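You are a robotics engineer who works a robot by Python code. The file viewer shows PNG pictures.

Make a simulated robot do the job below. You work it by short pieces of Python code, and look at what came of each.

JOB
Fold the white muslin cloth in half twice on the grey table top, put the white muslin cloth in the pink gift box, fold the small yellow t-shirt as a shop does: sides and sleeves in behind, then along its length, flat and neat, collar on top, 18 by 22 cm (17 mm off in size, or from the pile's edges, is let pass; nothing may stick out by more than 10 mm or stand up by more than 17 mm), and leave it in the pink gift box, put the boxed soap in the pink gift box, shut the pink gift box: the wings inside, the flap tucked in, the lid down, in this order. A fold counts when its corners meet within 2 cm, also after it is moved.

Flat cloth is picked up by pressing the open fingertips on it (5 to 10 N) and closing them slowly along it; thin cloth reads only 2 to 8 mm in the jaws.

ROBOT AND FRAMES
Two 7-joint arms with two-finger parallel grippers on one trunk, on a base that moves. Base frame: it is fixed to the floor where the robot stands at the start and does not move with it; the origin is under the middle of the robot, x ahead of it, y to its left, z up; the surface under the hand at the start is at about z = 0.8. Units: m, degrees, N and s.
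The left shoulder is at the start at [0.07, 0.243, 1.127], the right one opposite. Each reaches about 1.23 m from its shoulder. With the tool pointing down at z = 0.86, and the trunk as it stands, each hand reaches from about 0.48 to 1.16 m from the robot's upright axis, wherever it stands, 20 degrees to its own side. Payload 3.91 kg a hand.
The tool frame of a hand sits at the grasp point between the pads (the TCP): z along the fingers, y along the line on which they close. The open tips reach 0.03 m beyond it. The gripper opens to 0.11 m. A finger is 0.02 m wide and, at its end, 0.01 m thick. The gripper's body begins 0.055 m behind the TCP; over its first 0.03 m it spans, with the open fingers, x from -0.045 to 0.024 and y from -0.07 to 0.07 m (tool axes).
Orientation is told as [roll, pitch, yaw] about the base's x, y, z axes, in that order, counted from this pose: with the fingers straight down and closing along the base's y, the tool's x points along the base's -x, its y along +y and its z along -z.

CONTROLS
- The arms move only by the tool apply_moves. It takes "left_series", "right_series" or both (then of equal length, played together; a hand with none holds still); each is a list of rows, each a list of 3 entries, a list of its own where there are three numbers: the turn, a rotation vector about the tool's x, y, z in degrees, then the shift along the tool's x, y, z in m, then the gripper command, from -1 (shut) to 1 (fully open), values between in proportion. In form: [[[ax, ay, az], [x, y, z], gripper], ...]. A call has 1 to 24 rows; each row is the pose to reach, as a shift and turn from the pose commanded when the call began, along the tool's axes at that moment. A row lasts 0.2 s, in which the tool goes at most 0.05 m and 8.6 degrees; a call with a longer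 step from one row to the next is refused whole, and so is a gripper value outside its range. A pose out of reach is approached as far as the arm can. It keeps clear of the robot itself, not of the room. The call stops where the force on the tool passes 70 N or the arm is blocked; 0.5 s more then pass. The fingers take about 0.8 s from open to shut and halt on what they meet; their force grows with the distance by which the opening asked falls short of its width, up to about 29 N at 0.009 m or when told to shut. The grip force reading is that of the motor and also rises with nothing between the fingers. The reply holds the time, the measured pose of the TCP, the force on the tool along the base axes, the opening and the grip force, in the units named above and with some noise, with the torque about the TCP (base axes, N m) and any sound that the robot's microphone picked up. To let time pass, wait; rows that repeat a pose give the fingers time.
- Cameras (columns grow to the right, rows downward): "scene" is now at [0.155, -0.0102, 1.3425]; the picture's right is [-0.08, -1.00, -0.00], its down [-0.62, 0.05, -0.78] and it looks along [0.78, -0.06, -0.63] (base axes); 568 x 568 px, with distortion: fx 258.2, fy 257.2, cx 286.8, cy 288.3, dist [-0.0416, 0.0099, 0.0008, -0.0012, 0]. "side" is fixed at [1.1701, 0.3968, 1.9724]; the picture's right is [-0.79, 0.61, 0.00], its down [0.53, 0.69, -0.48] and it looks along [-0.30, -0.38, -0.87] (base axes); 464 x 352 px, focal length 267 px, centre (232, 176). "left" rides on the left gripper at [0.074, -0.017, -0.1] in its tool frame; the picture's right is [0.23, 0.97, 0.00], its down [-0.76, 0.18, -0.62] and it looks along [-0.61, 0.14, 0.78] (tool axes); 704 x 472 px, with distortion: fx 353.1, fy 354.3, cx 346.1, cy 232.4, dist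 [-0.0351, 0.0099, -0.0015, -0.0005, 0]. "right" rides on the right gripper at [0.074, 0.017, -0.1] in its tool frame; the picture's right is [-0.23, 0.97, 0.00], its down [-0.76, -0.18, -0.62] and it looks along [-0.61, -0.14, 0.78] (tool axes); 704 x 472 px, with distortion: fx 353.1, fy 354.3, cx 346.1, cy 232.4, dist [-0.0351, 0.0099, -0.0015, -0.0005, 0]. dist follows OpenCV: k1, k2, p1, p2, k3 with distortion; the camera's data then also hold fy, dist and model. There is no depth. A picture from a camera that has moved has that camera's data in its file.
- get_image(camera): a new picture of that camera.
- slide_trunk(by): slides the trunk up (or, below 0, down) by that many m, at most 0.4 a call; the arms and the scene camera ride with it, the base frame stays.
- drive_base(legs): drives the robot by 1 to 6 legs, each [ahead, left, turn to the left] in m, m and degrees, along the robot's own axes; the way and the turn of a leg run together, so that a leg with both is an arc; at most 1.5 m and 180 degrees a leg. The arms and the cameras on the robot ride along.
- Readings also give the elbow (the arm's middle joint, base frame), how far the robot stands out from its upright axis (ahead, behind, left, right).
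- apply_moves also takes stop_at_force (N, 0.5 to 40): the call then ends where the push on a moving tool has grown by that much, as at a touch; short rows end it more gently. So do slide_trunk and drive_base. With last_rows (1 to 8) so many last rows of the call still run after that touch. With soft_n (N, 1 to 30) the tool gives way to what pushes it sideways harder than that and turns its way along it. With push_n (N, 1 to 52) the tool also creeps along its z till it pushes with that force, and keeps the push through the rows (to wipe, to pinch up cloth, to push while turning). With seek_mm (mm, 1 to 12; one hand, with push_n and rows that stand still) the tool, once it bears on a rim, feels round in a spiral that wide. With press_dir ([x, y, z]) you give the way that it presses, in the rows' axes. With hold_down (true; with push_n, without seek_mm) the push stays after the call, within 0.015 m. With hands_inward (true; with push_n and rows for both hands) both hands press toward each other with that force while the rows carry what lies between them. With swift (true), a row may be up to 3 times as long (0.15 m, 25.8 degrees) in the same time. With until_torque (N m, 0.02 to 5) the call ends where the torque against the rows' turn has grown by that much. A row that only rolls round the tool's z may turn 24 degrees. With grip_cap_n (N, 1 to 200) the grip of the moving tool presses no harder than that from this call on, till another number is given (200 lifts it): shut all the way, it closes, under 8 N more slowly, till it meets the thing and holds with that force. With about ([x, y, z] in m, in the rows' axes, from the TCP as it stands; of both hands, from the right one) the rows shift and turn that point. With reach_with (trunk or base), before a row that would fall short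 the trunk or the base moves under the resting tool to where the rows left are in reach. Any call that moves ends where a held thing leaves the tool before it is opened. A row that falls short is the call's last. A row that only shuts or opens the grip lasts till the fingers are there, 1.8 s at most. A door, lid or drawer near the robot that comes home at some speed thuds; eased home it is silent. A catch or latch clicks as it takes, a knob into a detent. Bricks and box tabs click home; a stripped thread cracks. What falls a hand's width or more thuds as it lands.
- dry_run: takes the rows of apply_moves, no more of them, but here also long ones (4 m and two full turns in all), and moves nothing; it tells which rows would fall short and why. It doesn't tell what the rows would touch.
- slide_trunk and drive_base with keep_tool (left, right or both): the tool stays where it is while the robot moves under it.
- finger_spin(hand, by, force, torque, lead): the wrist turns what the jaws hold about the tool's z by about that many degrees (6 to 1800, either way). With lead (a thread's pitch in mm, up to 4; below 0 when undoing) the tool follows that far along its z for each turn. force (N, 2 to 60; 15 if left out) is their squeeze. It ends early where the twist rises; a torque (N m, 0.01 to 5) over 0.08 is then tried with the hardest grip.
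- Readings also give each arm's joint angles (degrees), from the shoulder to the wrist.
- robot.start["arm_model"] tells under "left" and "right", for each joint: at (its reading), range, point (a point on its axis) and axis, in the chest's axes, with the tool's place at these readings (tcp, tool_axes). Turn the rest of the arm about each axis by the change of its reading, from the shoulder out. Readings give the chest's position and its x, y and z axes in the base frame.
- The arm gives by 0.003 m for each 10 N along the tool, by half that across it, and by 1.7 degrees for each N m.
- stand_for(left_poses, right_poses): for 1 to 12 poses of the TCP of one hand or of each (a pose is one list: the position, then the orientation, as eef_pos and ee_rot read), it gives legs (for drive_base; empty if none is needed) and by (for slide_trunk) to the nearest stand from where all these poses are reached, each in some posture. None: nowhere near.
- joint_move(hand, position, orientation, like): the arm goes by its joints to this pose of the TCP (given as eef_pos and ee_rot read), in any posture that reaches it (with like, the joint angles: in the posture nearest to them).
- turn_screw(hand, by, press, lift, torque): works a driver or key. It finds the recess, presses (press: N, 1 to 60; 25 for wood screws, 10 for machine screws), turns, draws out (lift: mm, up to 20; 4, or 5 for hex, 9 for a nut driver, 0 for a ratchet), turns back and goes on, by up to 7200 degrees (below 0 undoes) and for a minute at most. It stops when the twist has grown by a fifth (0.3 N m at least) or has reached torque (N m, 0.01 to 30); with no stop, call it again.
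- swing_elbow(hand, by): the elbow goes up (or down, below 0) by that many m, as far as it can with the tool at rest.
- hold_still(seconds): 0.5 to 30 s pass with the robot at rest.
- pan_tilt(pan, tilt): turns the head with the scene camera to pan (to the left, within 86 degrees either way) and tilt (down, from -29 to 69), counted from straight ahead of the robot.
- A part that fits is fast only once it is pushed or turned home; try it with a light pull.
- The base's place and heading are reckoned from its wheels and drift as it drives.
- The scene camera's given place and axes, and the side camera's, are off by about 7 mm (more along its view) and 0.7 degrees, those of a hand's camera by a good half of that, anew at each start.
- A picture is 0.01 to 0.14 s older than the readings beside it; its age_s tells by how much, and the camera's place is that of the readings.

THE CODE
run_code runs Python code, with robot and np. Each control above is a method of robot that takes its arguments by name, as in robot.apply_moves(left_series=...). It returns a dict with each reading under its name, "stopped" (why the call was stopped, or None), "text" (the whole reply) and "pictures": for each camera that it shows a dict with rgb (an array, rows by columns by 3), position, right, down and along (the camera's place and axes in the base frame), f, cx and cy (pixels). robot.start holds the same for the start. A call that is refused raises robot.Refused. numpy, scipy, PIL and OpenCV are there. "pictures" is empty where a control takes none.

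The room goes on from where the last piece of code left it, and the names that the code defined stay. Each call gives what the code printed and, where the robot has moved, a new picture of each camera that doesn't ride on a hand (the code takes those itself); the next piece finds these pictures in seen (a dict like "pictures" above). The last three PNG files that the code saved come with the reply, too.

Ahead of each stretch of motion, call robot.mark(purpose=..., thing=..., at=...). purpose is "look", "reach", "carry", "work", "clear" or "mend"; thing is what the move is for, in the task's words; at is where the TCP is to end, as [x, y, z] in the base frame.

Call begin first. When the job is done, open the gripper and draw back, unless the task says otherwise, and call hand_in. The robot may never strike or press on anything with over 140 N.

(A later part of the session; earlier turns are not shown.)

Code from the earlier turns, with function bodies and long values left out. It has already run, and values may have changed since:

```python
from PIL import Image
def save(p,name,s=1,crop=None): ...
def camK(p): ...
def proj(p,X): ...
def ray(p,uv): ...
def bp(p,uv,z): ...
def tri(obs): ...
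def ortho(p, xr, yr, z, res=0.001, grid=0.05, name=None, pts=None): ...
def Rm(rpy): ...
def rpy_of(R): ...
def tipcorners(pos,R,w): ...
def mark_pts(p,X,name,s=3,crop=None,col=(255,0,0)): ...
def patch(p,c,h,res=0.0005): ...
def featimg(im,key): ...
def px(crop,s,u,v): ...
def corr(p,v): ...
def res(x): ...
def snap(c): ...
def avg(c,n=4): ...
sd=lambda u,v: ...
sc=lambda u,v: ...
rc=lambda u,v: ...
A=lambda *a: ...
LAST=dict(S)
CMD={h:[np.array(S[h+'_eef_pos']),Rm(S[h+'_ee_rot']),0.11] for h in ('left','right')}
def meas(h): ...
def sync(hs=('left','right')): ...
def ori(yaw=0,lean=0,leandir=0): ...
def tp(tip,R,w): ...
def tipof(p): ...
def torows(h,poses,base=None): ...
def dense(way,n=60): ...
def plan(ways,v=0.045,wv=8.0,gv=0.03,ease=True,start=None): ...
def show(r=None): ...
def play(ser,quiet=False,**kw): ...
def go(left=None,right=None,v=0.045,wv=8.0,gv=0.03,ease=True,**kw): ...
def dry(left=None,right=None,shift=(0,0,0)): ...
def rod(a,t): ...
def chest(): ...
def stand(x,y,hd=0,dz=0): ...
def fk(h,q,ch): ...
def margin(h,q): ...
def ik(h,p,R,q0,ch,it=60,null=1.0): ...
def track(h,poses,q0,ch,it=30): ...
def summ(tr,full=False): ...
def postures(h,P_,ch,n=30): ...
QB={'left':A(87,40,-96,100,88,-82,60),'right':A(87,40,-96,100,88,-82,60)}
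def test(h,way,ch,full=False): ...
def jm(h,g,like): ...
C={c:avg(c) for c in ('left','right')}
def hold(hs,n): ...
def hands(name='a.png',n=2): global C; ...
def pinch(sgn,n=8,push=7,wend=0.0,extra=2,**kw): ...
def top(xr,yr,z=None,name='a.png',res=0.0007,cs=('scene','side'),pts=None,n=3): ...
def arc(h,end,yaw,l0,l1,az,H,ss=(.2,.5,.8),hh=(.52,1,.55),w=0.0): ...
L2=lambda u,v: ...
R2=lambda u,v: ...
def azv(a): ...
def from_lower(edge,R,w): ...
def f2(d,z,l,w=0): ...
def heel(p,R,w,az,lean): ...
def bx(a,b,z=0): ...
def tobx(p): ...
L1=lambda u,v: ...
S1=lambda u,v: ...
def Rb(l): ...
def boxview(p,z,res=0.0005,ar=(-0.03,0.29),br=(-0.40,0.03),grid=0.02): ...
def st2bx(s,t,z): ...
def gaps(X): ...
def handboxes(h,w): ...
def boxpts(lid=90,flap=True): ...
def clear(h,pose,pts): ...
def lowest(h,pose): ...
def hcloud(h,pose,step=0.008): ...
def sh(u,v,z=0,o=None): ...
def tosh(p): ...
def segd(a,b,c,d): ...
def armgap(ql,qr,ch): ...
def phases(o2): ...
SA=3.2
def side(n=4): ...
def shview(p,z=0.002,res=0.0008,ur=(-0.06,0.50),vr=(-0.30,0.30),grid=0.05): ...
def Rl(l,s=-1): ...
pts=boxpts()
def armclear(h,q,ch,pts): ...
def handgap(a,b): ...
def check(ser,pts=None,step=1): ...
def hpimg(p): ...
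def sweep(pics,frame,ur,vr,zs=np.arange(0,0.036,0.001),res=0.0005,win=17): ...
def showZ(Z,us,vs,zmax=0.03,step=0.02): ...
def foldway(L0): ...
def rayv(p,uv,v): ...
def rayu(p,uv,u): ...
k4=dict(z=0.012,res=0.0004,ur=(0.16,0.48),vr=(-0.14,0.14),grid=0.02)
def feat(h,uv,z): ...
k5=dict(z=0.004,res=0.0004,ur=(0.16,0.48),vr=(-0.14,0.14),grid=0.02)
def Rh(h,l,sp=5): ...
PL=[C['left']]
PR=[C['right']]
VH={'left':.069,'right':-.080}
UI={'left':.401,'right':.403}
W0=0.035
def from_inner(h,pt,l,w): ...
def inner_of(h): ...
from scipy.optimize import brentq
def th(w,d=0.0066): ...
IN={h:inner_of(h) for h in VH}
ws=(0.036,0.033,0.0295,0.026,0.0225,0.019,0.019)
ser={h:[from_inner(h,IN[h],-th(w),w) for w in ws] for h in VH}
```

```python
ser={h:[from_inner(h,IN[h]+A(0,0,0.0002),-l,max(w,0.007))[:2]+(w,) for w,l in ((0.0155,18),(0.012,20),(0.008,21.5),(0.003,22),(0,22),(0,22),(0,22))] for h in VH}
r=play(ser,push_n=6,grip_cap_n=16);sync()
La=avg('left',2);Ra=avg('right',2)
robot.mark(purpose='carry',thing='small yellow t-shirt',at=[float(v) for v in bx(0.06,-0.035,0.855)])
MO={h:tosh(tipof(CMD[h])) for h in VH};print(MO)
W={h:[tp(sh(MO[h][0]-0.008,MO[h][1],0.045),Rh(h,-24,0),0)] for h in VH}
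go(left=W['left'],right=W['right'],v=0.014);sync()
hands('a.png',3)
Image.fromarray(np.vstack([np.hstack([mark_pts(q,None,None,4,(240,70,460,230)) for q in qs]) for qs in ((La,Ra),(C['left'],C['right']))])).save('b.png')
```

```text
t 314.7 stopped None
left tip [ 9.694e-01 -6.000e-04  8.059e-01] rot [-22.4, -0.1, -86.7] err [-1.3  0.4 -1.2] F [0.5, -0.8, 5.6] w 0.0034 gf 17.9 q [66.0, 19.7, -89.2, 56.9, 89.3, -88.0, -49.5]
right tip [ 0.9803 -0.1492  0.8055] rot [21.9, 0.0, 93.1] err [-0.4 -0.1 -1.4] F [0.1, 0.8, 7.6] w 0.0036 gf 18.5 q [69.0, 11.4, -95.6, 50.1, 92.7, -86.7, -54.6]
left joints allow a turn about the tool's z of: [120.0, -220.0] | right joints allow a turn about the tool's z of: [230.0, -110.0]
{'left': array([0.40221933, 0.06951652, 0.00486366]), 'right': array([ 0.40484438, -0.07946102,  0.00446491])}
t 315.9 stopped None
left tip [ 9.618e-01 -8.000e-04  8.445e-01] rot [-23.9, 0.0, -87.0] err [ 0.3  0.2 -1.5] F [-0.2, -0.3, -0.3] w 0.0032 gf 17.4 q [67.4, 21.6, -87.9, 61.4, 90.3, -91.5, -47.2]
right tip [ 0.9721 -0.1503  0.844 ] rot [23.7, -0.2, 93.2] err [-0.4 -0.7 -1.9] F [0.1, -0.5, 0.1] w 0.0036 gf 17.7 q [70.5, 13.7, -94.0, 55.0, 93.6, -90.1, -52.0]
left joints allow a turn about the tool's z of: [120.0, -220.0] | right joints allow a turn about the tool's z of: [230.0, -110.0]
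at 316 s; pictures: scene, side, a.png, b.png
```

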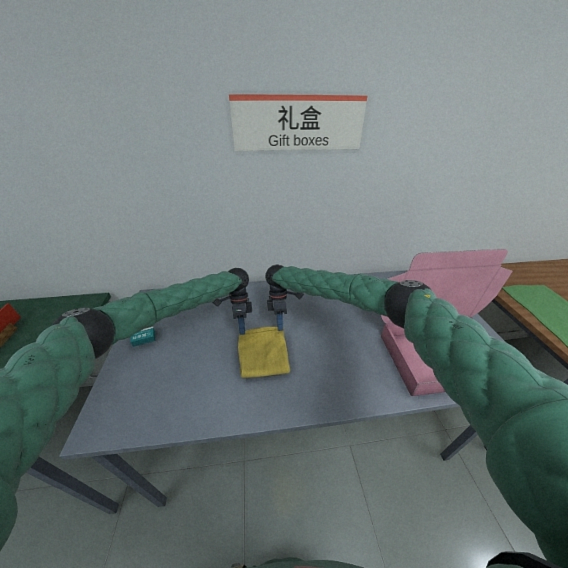

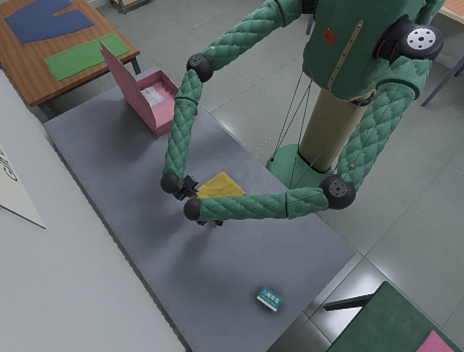

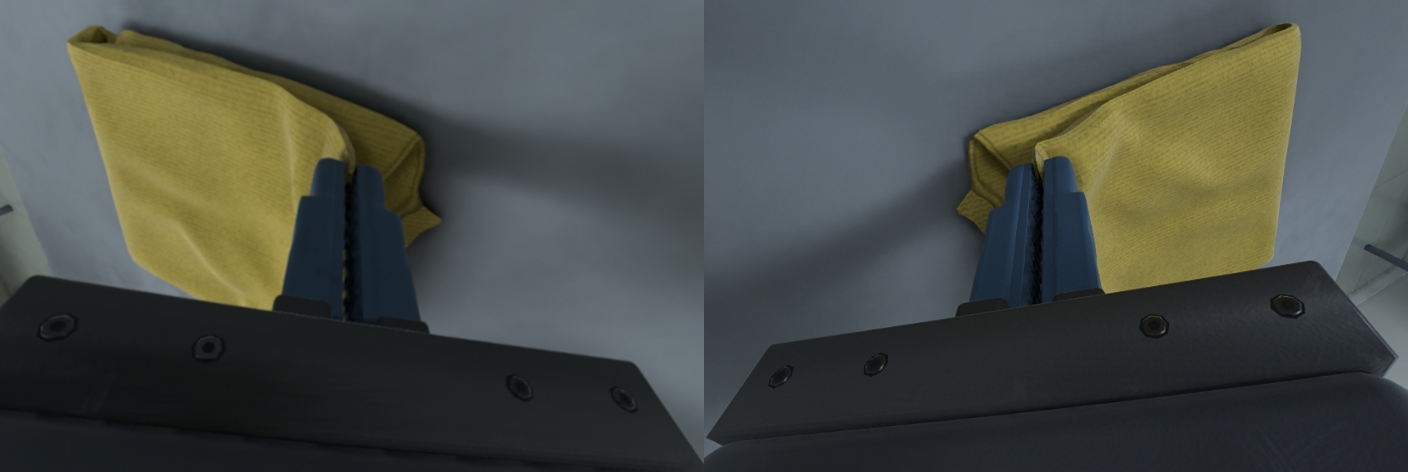

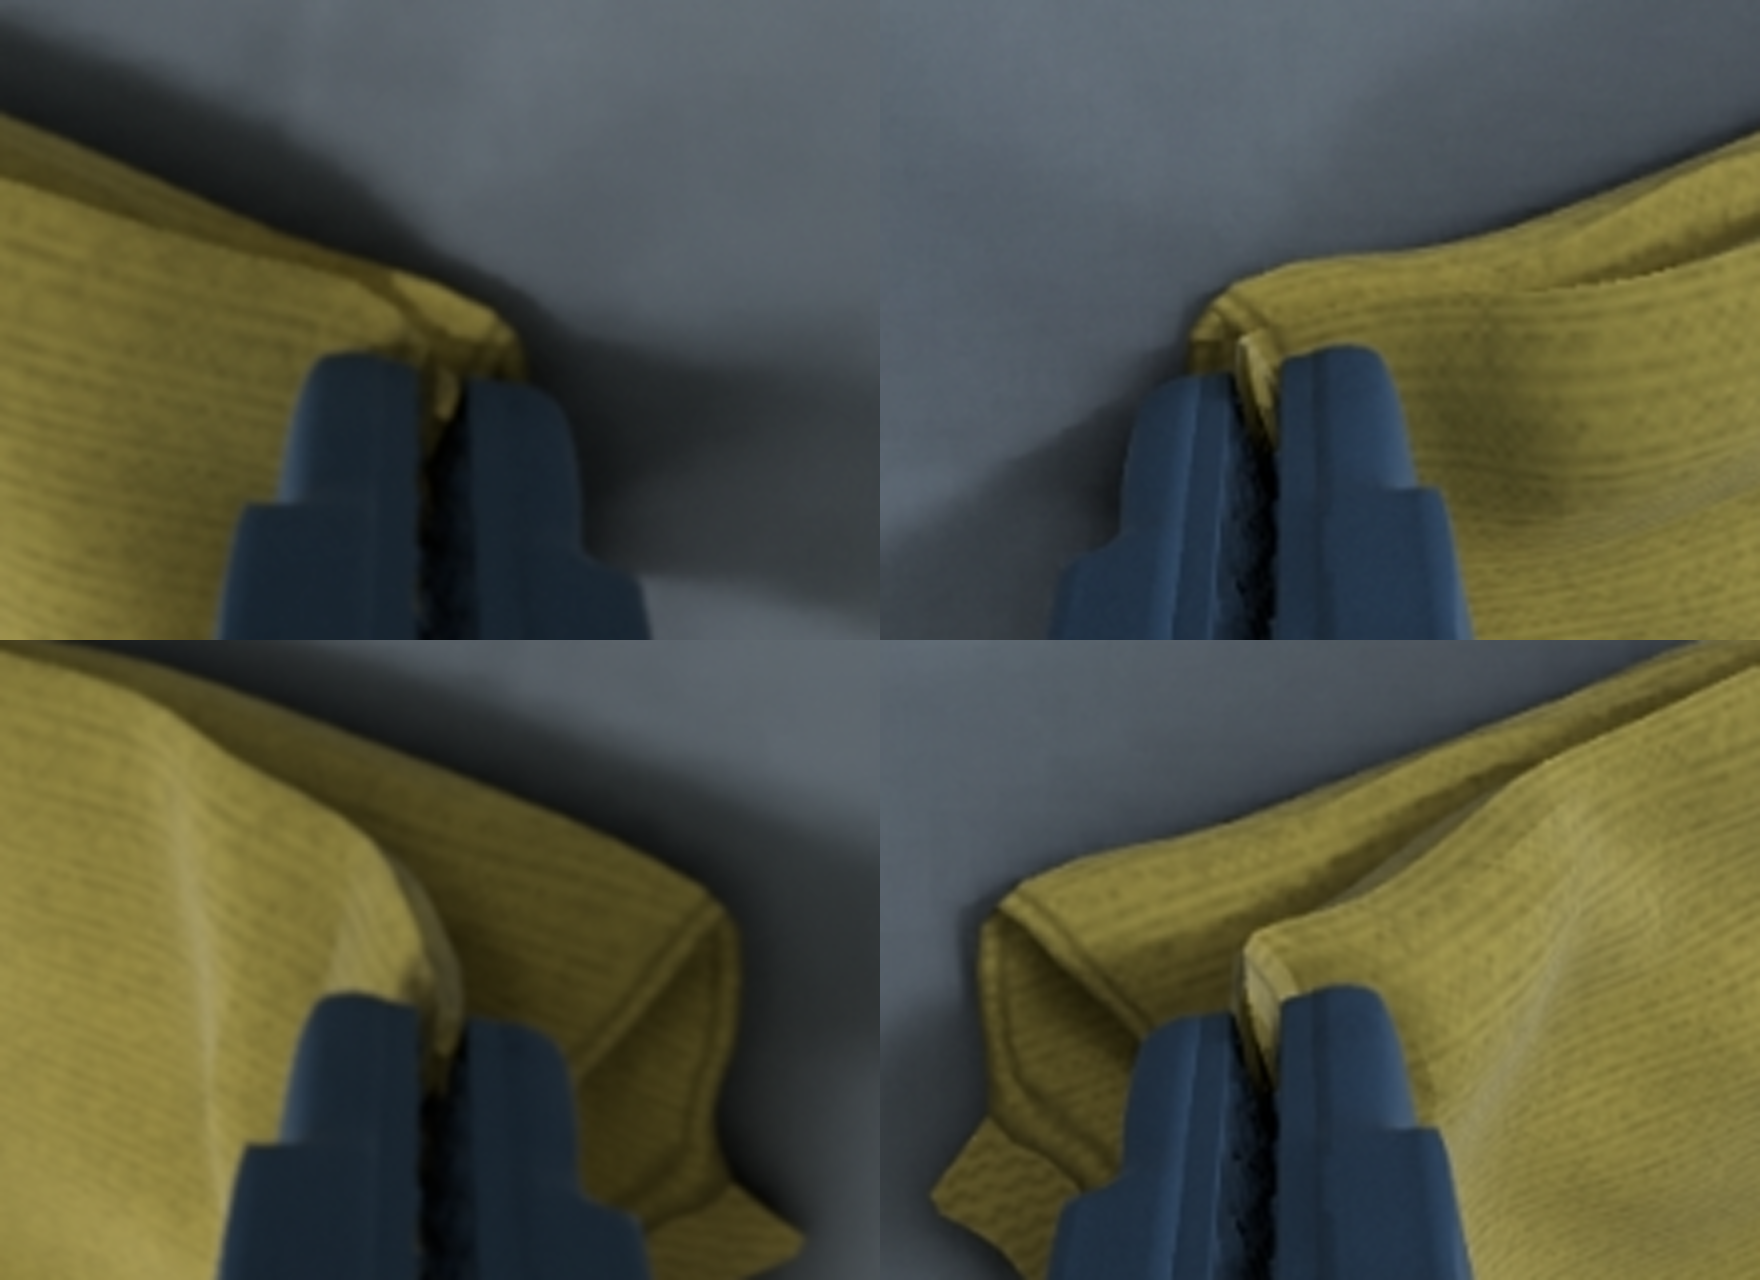

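```python
C['scene']=avg('scene',6);C['side']=side(6)
print(feat('left',(441,222),.002),feat('left',(421,135),.005),feat('right',(253,209),.002),feat('right',(272,131),.005))
Image.fromarray(np.hstack([shview(C[c],**k4) for c in ('scene','side')])).save('b.png')
Image.fromarray(np.hstack([shview(C[c],**k5) for c in ('left','right')])).save('c.png')
# reach test for an upward-pointing flat grip
for dz in (0.27,0.12,0.0,-0.1):
  for bxx in (0.105,):
    ch=stand(bxx,-0.111,0,dz)
    for h,v in (('left',.07),('right',-.08)):
        way=[tp(sh(.10,v,.08),Rh(h,20),0.05),tp(sh(-.02,v,.03),Rh(h,65),0.05),tp(sh(-.03,v,-.03),Rh(h,105),0.05),tp(sh(.025,v,.01),Rh(h,105),0.05)]
        tr=track(h,dense(way,5),QB[h] if 0 else LAST[h+'_joint angles'],ch,40);print(dz,h,summ(tr),tr[-1][0].round(0),tr[-1][3].round(2))
```

```text
[0.4362 0.0477 0.002 ] [0.4112 0.0869 0.005 ] [ 0.4342 -0.0613  0.002 ] [ 0.4108 -0.0967  0.005 ]
0.27 left maxerr 0.000 minmargin 11 [  -3.   34.  -63.  105. -101.  -69.   23.] [0.17 0.4  0.93]
0.27 right maxerr 0.000 minmargin 12 [   1.   34.  -67.  105. -101.  -66.   25.] [ 0.2  -0.63  0.93]
0.12 left maxerr 0.028 minmargin 0 [ -6.  37. -58. 124. -93. -63.   7.] [0.15 0.43 0.79]
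0.12 right maxerr 0.015 minmargin 0 [ -2.  37. -61. 124. -92. -59.   9.] [ 0.18 -0.65  0.8 ]
0.0 left maxerr 0.122 minmargin 0 [ -6.  36. -53. 137. -84. -59.  -9.] [0.15 0.42 0.67]
0.0 right maxerr 0.112 minmargin 0 [ -2.  36. -55. 136. -81. -55.  -8.] [ 0.18 -0.65  0.67]
-0.1 left maxerr 0.178 minmargin 0 [ -4.  31. -49. 144. -72. -58. -25.] [0.16 0.39 0.55]
-0.1 right maxerr 0.170 minmargin 0 [ -0.  32. -51. 144. -68. -55. -25.] [ 0.19 -0.62  0.55]
at 316 s; pictures: b.png, c.png
```

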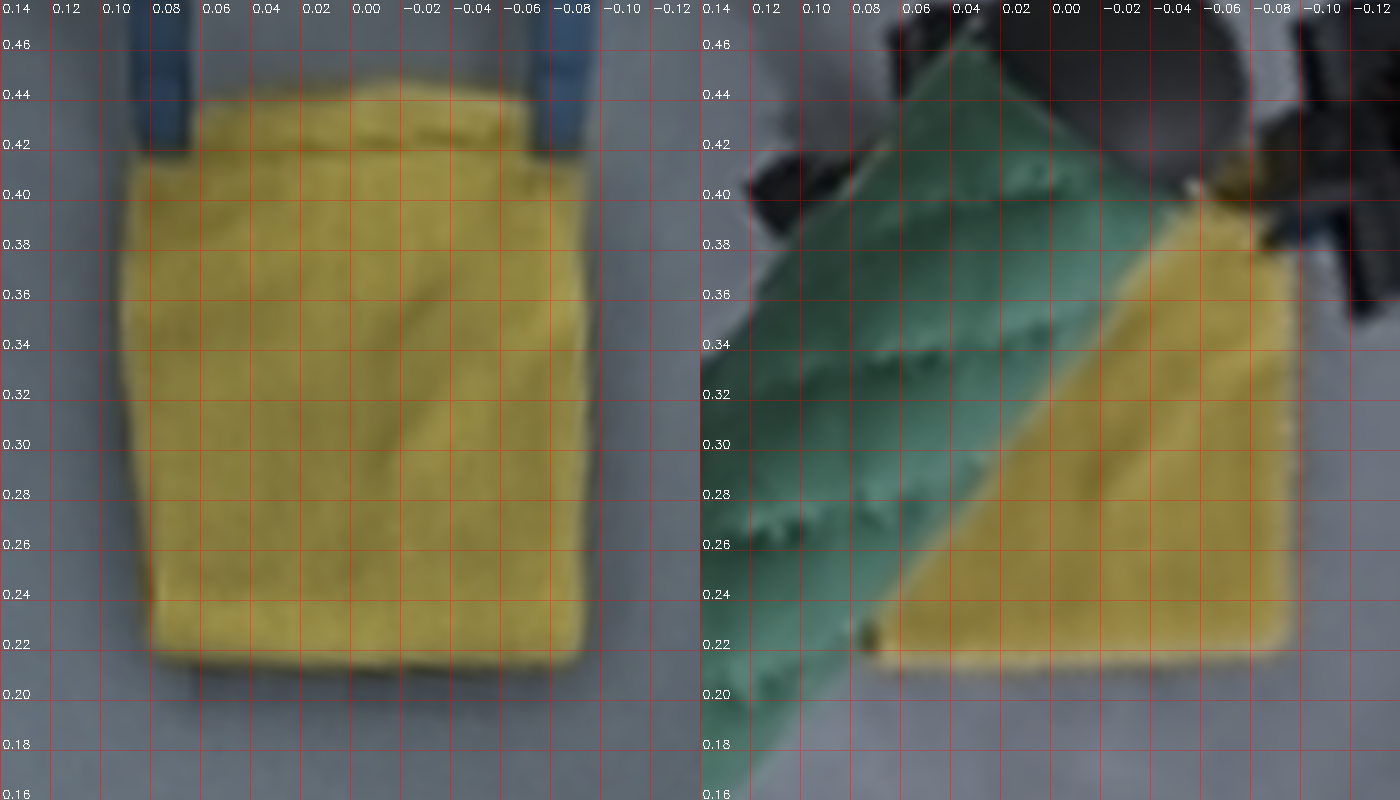

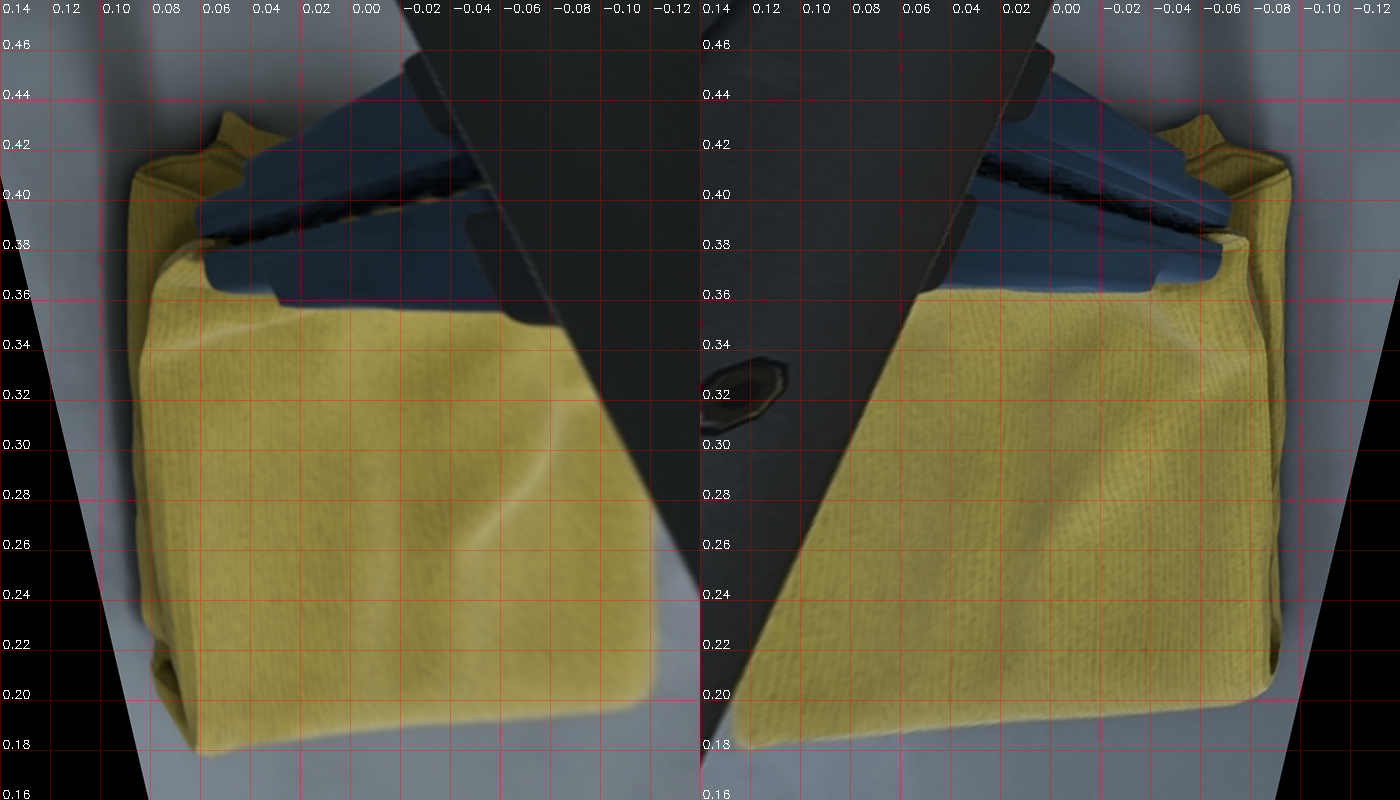

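```python
robot.mark(purpose='mend',thing='small yellow t-shirt',at=[float(v) for v in sh(.42,.069,.045)])
UM={'left':.402,'right':.399};VH={'left':.067,'right':-.079}
W={h:[tp(sh(UM[h],VH[h],.022),Rh(h,-38,0),0.0)] for h in VH};go(left=W['left'],right=W['right'],v=0.012,wv=5,quiet=True)
W={h:[tp(from_lower(sh(UM[h],VH[h],.021),Rh(h,-38,0),0.013),Rh(h,-38,0),0.013)] for h in VH};go(left=W['left'],right=W['right'],gv=0.005,ease=False,quiet=True)
W={h:[tp(sh(u,VH[h]+s*dv_,z),Rh(h,l,0),w_) for u,z,l,dv_,w_ in ((.415,.033,-36,0,.013),(.427,.05,-30,0.002,.013),(.40,.085,-12,0.01,.025))] for h,s in zip(VH,(1,-1))}
go(left=W['left'],right=W['right'],v=0.014,wv=5);sync()
hands('a.png',5);C['scene']=avg('scene',6);C['side']=side(6)
Image.fromarray(np.hstack([shview(C[c],**k4) for c in ('scene','side')])).save('b.png')
Image.fromarray(np.hstack([shview(C[c],**k4) for c in ('left','right')])).save('c.png')
```

```text
t 321.7 stopped None
left tip [0.9671 0.0064 0.8855] rot [-12.0, 0.0, -87.0] err [ 0.3 -0.4 -0.5] F [0.3, 0.0, 0.1] w 0.0252 gf 0.1 q [70.5, 27.3, -89.5, 73.8, 84.3, -84.4, -40.1]
right tip [ 0.9763 -0.1587  0.8851] rot [12.1, 0.2, 93.4] err [ 0.3  0.5 -0.9] F [0.0, -0.4, 0.1] w 0.025 gf 0.2 q [74.2, 19.9, -95.7, 68.7, 88.2, -82.4, -44.4]
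left joints allow a turn about the tool's z of: [130.0, -210.0] | right joints allow a turn about the tool's z of: [220.0, -120.0]
at 322 s; pictures: scene, side, a.png, b.png, c.png
```

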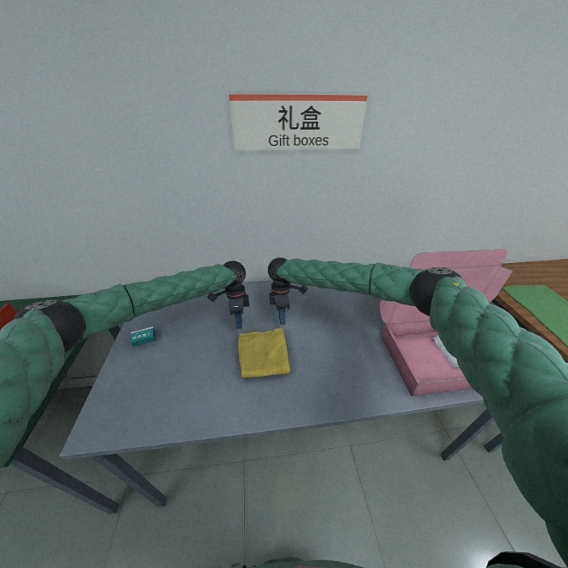

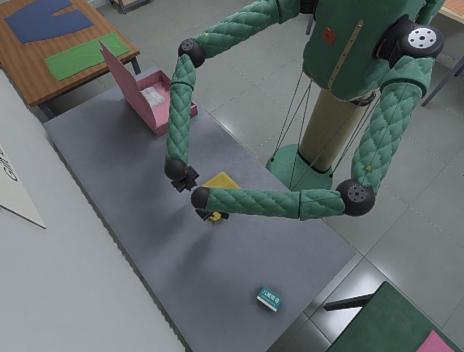

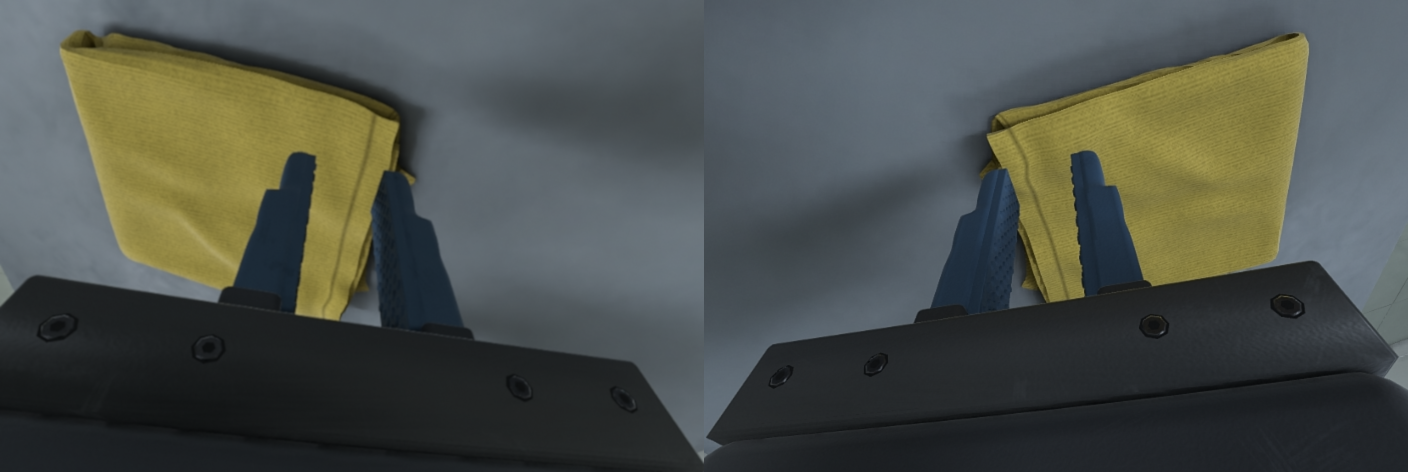

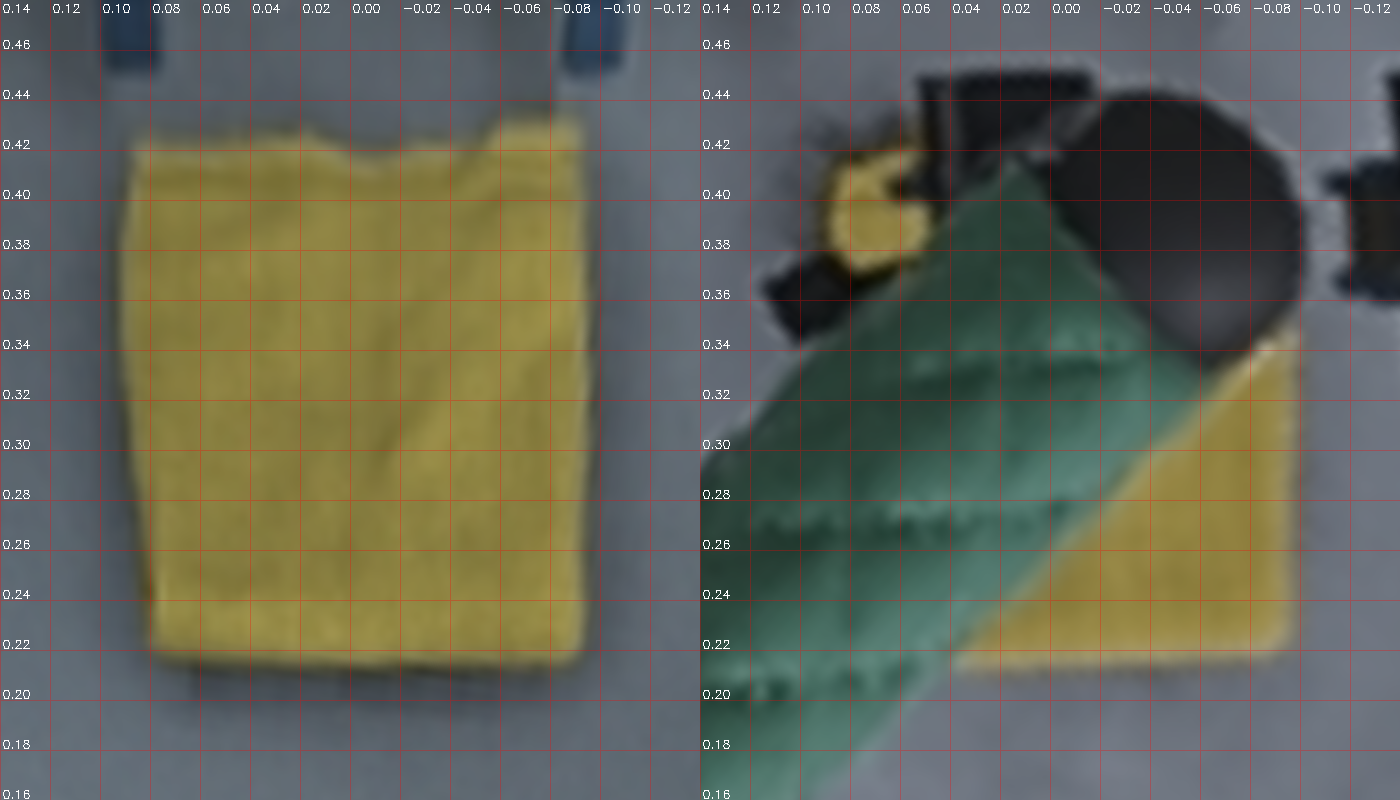

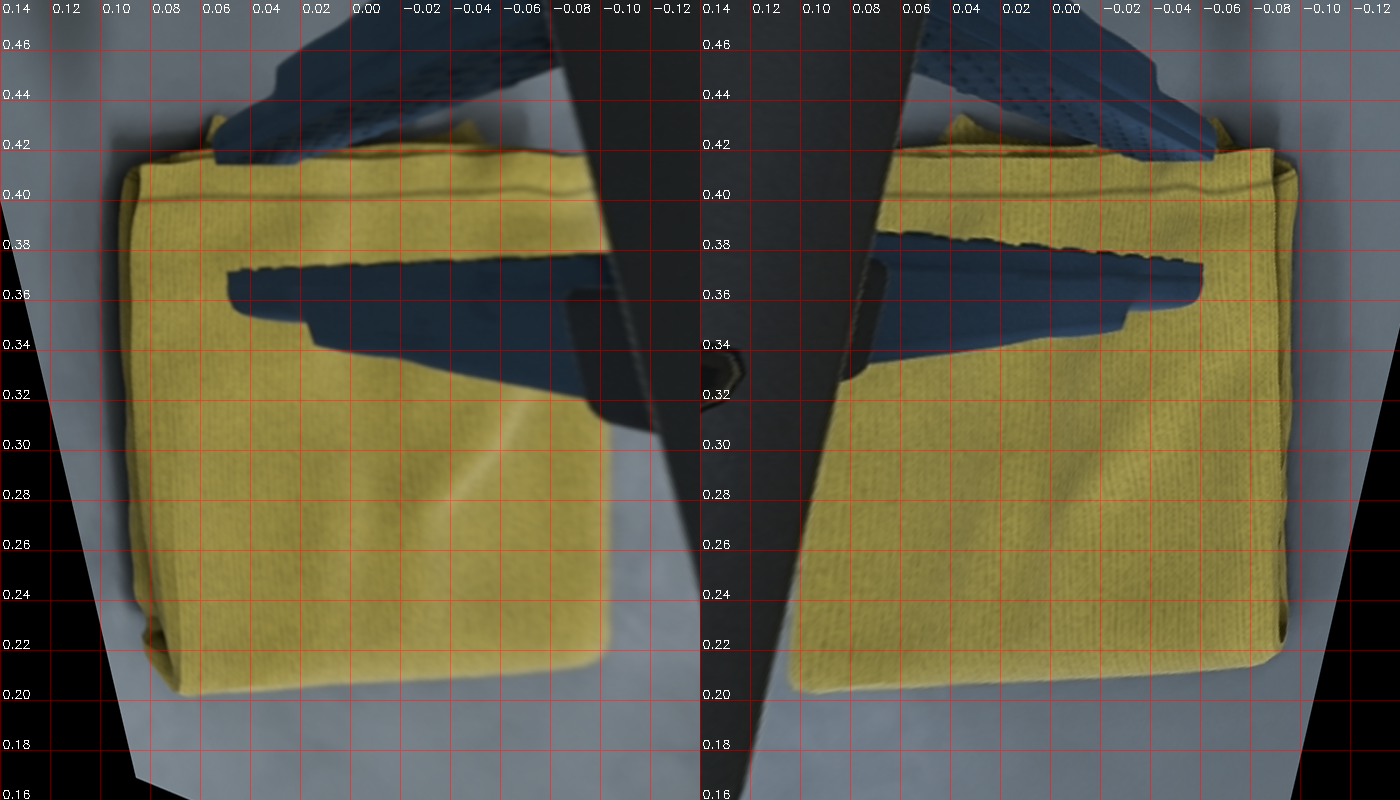

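```python
WR=0.092
c0=sh(.322,-.003,0.009)
wl=[tp(sh(.345,.03,.07),ori(SA-40,-4,SA+180),0.06),tp(sh(.322,-.003,.04),ori(SA),WR),tp(c0,ori(SA),WR)]
wr=[tp(sh(.36,-.19,.10),Rh('right',0),0.04),tp(sh(.22,-.24,.11),Rh('right',12),0.05),tp(sh(.12,-.25,.10),Rh('right',25),0.055)]
ser=plan({'left':wl,'right':wr},v=0.035,wv=7);T=check(ser,pts)
n=38;s_=np.linspace(0,1,n+1)[1:];e_=s_*s_*(3-2*s_)*0.4+s_*0.6
rot=[tp(sh(.322-(0.322-0.185)*a,-.003,0.009),ori(SA-180*a),WR) for a in e_]+[tp(sh(u,-.003,0.009),ori(SA-180),WR) for u in np.linspace(0.185,0.093,10)[1:]]
tr=track('left',rot[::3],T['left'][-1][0],chest());print(summ(tr),tr[-1][0].round(0),min(armgap(t_[0],T['right'][-1][0],chest()) for t_ in tr),min(handgap(p,wr[-1]) for p in rot[::3]))
robot.mark(purpose='reach',thing='small yellow t-shirt',at=[float(v) for v in sh(.322,-.003,.04)])
play(ser,quiet=True)
r=play(hold(['left'],4),push_n=9);sync()
z=tosh(tipof(CMD['left']))[2];print(z)
rot=[tp(tipof(p)+A(0,0,z-0.009),p[1],p[2]) for p in rot]
robot.mark(purpose='work',thing='small yellow t-shirt',at=[float(v) for v in sh(.093,-.003,.04)])
r=play({'left':rot[:19]},push_n=9)
C['scene']=avg('scene',3);C['side']=side(3);C['left']=avg('left',3)
k6=dict(z=0.012,res=0.0006,ur=(0.0,0.46),vr=(-0.2,0.2),grid=0.02)
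Image.fromarray(np.hstack([shview(C[c],**k6) for c in ('scene','side')])).save('a.png');Image.fromarray(C['left']['rgb']).save('b.png')
```

```text
left maxerr 0.000 minmargin 31 qend [ 61.  25. -88.  84.  65. -77.  64.] low ('body', 0.094) box ('body', 0.3685) arm 0.386
right maxerr 0.000 minmargin 16 qend [ 44.  60. -77. 128.  34. -67. -21.] low ('body', 0.1453) box ('cam', 0.1246) arm 0.113
rows 18 armgap 0.171 handgap 0.068
maxerr 0.000 minmargin 33 [ 59.  32. -96. 111.  56. -79. -93.] 0.2496905586069213 0.14540420175722454
t 327.4 stopped None
left tip [ 0.8932 -0.079   0.8103] rot [0.2, 0.1, 3.2] err [-0.  -1.6  0.3] F [-1.3, 0.5, 8.1] w 0.0912 gf 0.0 q [61.6, 25.6, -87.9, 84.6, 64.8, -77.6, 64.8]
right tip [ 0.7043 -0.3354  0.9016] rot [-25.1, -4.8, 95.0] err [-1.2 -0.1  0.6] F [-0.4, -0.3, -0.4] w 0.054 gf 0.0 q [64.9, 60.3, -100.7, 128.9, 33.7, -62.2, -10.4]
left joints allow a turn about the tool's z of: [240.0, -150.0]
0.009300228462589266
t 331.9 stopped None
left tip [ 0.8257 -0.0817  0.8099] rot [0.3, 0.0, -86.3] err [ 0.5 -0.4 -0.4] F [2.0, 0.0, 9.7] w 0.0912 gf 0.1 q [66.2, 28.5, -97.7, 94.3, 66.0, -73.0, -15.1]
right tip [ 0.7044 -0.3356  0.9016] rot [-25.1, -4.8, 95.0] err [ 0.1 -0.2  0. ] F [-0.4, -0.4, -0.4] w 0.054 gf 0.0 q [64.9, 60.4, -100.7, 128.9, 33.7, -62.2, -10.4]
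left joints allow a turn about the tool's z of: [160.0, -240.0]
at 332 s; pictures: scene, side, a.png, b.png
```

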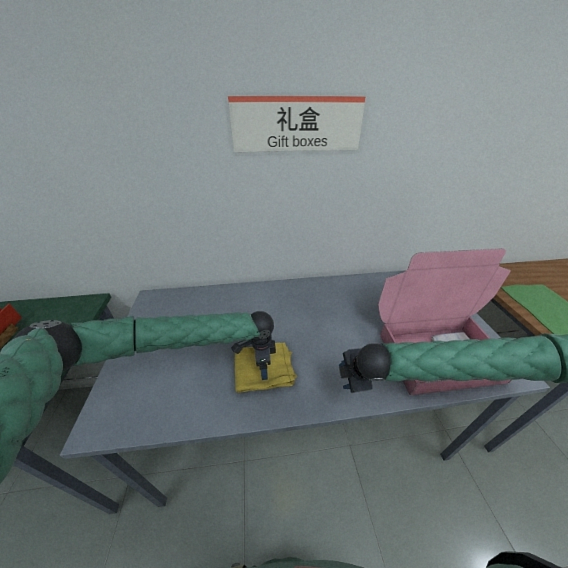

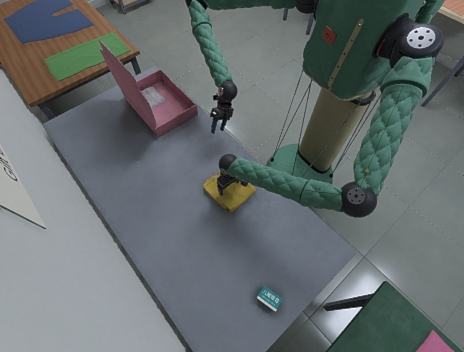

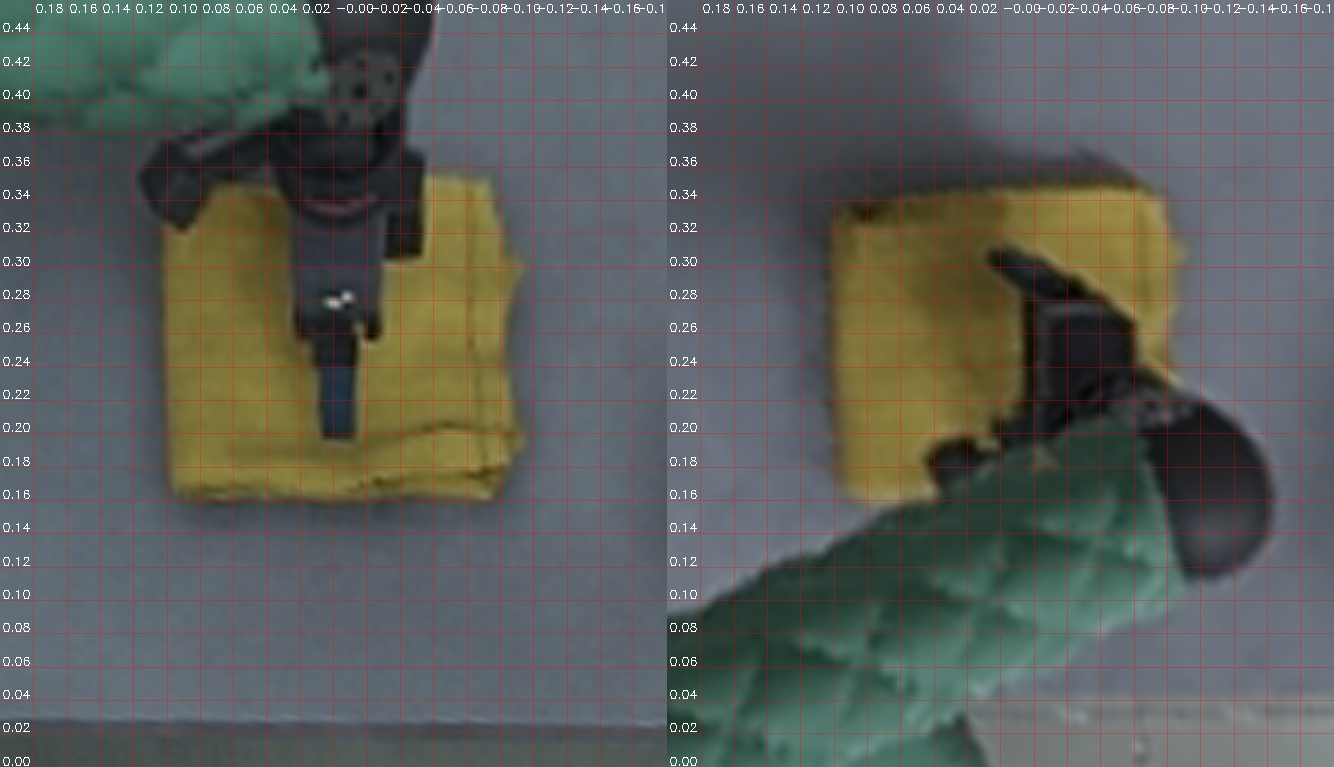

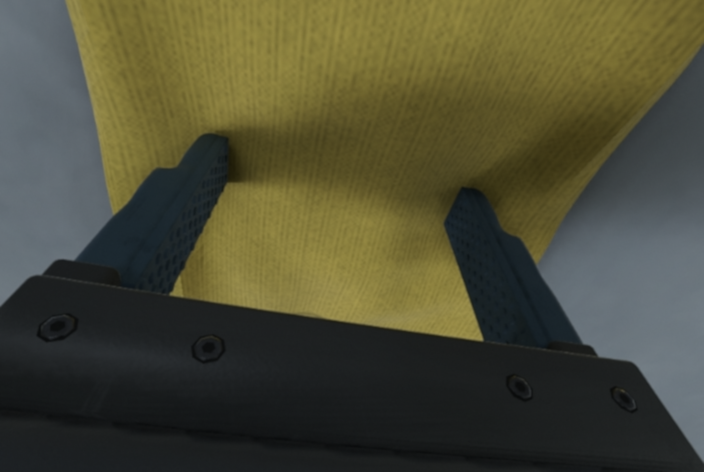

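```python
r=play({'left':rot[19:38]},push_n=8,quiet=True)
C['scene']=avg('scene',3)
im1=shview(C['scene'],**k6)
r=play({'left':rot[38:]},push_n=7);sync()
C['scene']=avg('scene',3);C['side']=side(3);hands('b.png',3)
k7=dict(z=0.008,res=0.0005,ur=(-0.06,0.26),vr=(-0.16,0.16),grid=0.02)
Image.fromarray(im1).save('c.png')
Image.fromarray(np.hstack([shview(C[c],**k7) for c in ('scene','side')])).save('a.png')
```

```text
t 339.9 stopped None
left tip [ 0.6651 -0.0908  0.8104] rot [0.4, 0.4, -176.5] err [ 0.2 -0.3  0.1] F [2.3, -0.7, 6.7] w 0.0912 gf 0.0 q [69.9, 30.7, -110.1, 113.0, 59.7, -70.1, -85.3]
right tip [ 0.7044 -0.3356  0.9016] rot [-25.1, -4.8, 95.0] err [ 0.1 -0.2  0. ] F [-0.3, -0.4, -0.2] w 0.054 gf 0.0 q [64.9, 60.4, -100.7, 128.9, 33.8, -62.1, -10.4]
left joints allow a turn about the tool's z of: [100.0, -330.0]
at 344 s; pictures: scene, side, b.png, c.png, a.png
```

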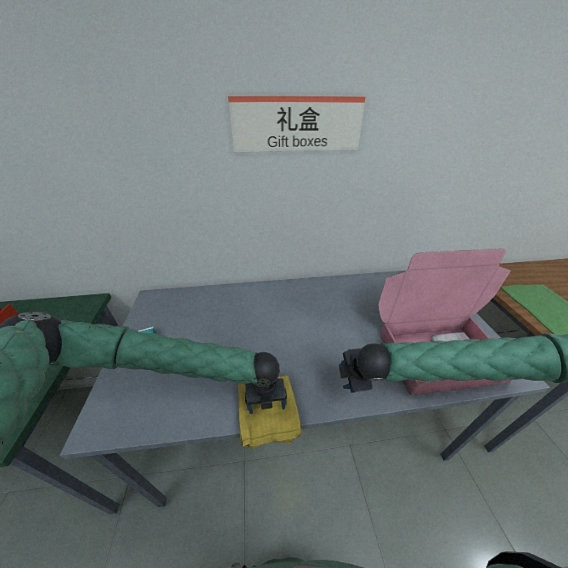

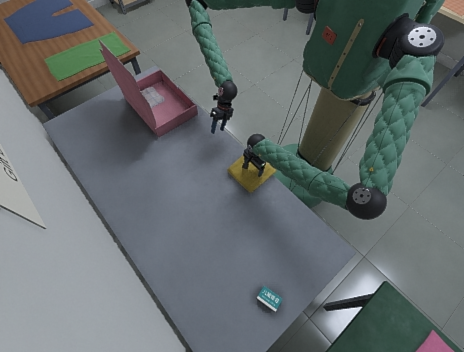

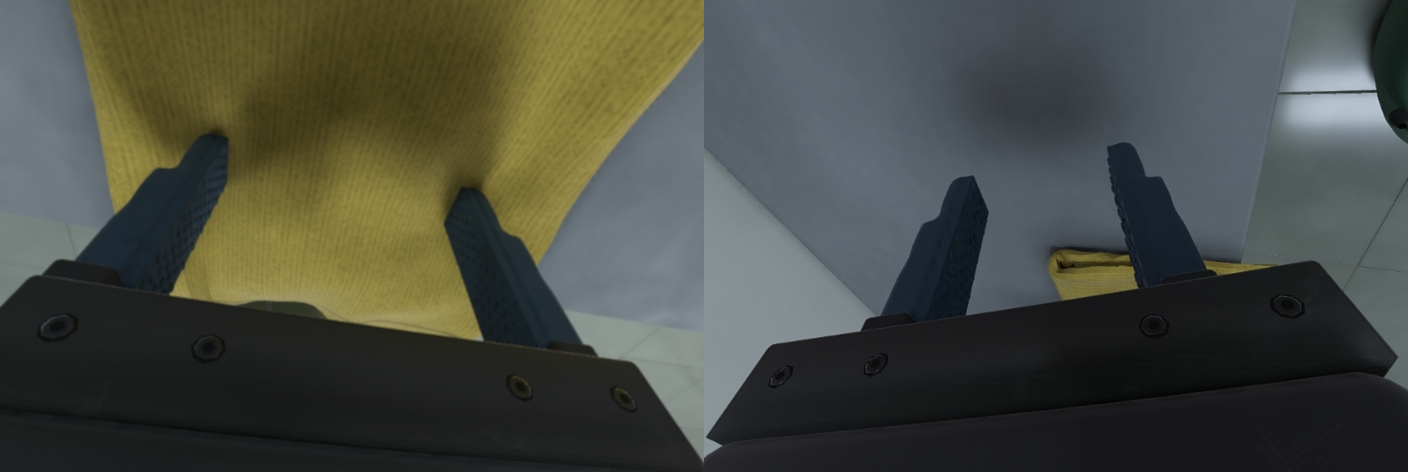

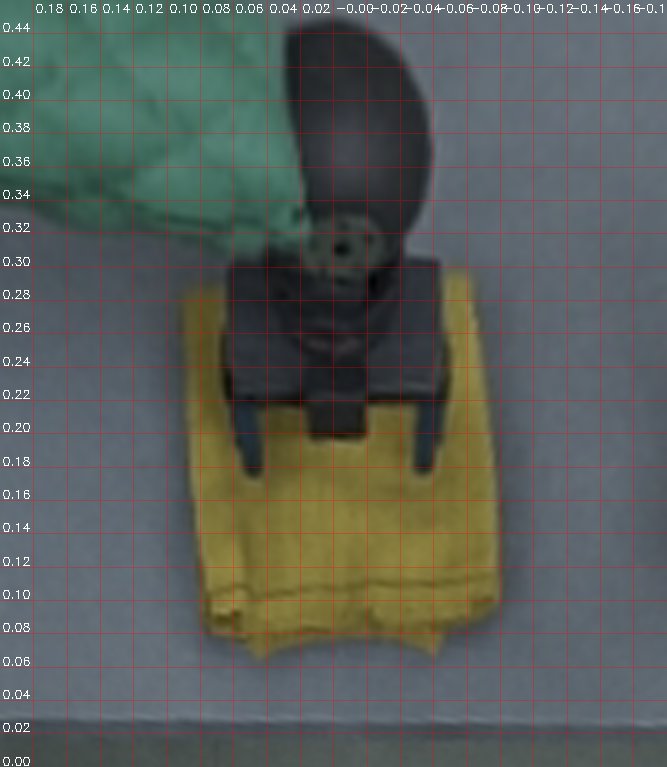

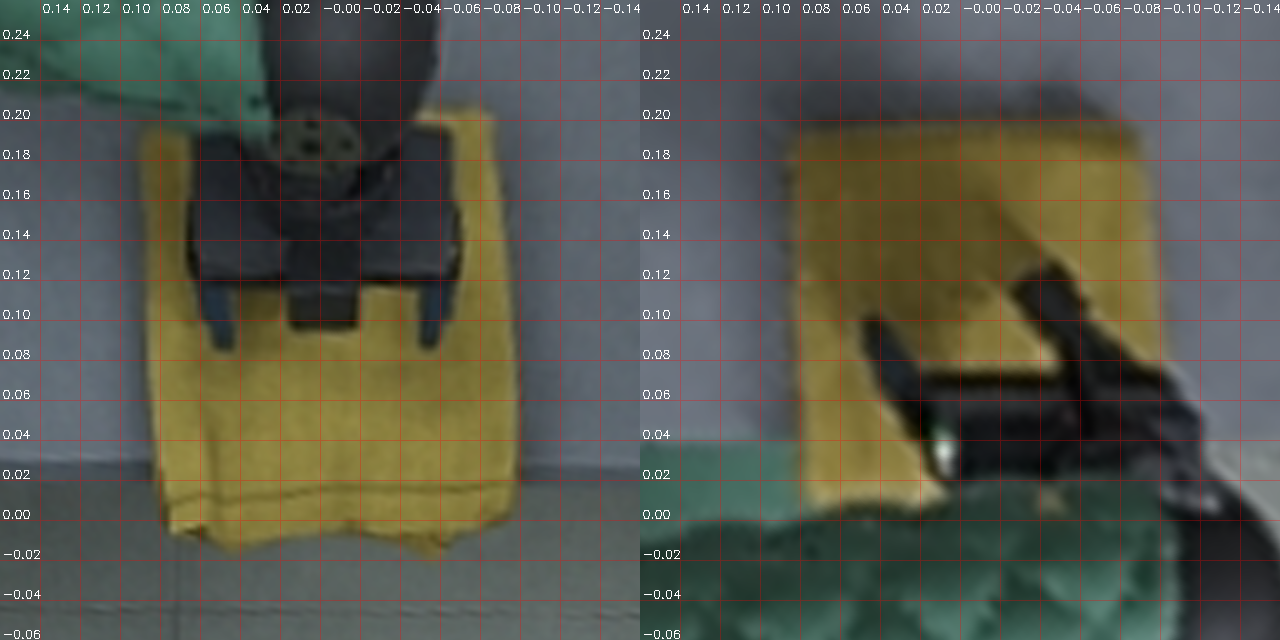

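```python
LG=100;WG=0.07
VH={'left':.061,'right':-.071}
pre={h:tp(from_lower(sh(-.035,v,-.04),Rh(h,LG),WG),Rh(h,LG),WG) for h,v in VH.items()}
wr=[tp(sh(.03,-.19,.075),Rh('right',48),0.06),tp(sh(-.04,-.11,.025),Rh('right',80),WG),pre['right']]
ser=plan({'right':wr},v=0.035,wv=7);T=check(ser,pts);d_=dry(None,ser['right']);print(d_)
go(left=[tp(tipof(CMD['left']),ori(SA-183),WR)],wv=2,ease=False,push_n=6,hold_down=True,quiet=True);sync(['left'])
robot.mark(purpose='reach',thing='small yellow t-shirt',at=[float(v) for v in sh(0,-.071,0)])
if 'every row' in d_:
    play(ser);sync(['right'])
    C['scene']=avg('scene',3);C['right']=avg('right',4)
    Image.fromarray(C['right']['rgb']).resize((1408,944)).save('b.png')
    Image.fromarray(shview(C['scene'],**k7)).save('a.png')
```

```text
right maxerr 0.000 minmargin 9 qend [  -4.   35.  -69.  108. -101.  -67.   22.] low ('wrist', -0.1024) box ('cam', 0.1854) arm 0.252
rows 12 armgap 0.185 handgap 0.079
every row is in reach
t 351.1 stopped None
left tip [ 0.6647 -0.0905  0.8106] rot [-0.2, -0.2, -179.9] err [-0.2  0.5  0.1] F [0.3, -0.4, 6.1] w 0.0912 gf 0.0 q [70.4, 30.1, -110.6, 112.4, 60.8, -70.2, -88.9]
right tip [ 0.5343 -0.167   0.7947] rot [-99.7, 1.4, 98.4] err [-0.3 -1.5 -0.7] F [-1.9, -0.5, -1.7] w 0.069 gf 0.1 q [30.1, 35.1, -112.7, 108.2, -80.9, -96.9, 21.2]
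right joints allow a turn about the tool's z of: [150.0, -200.0]
at 354 s; pictures: scene, side, b.png, a.png
```

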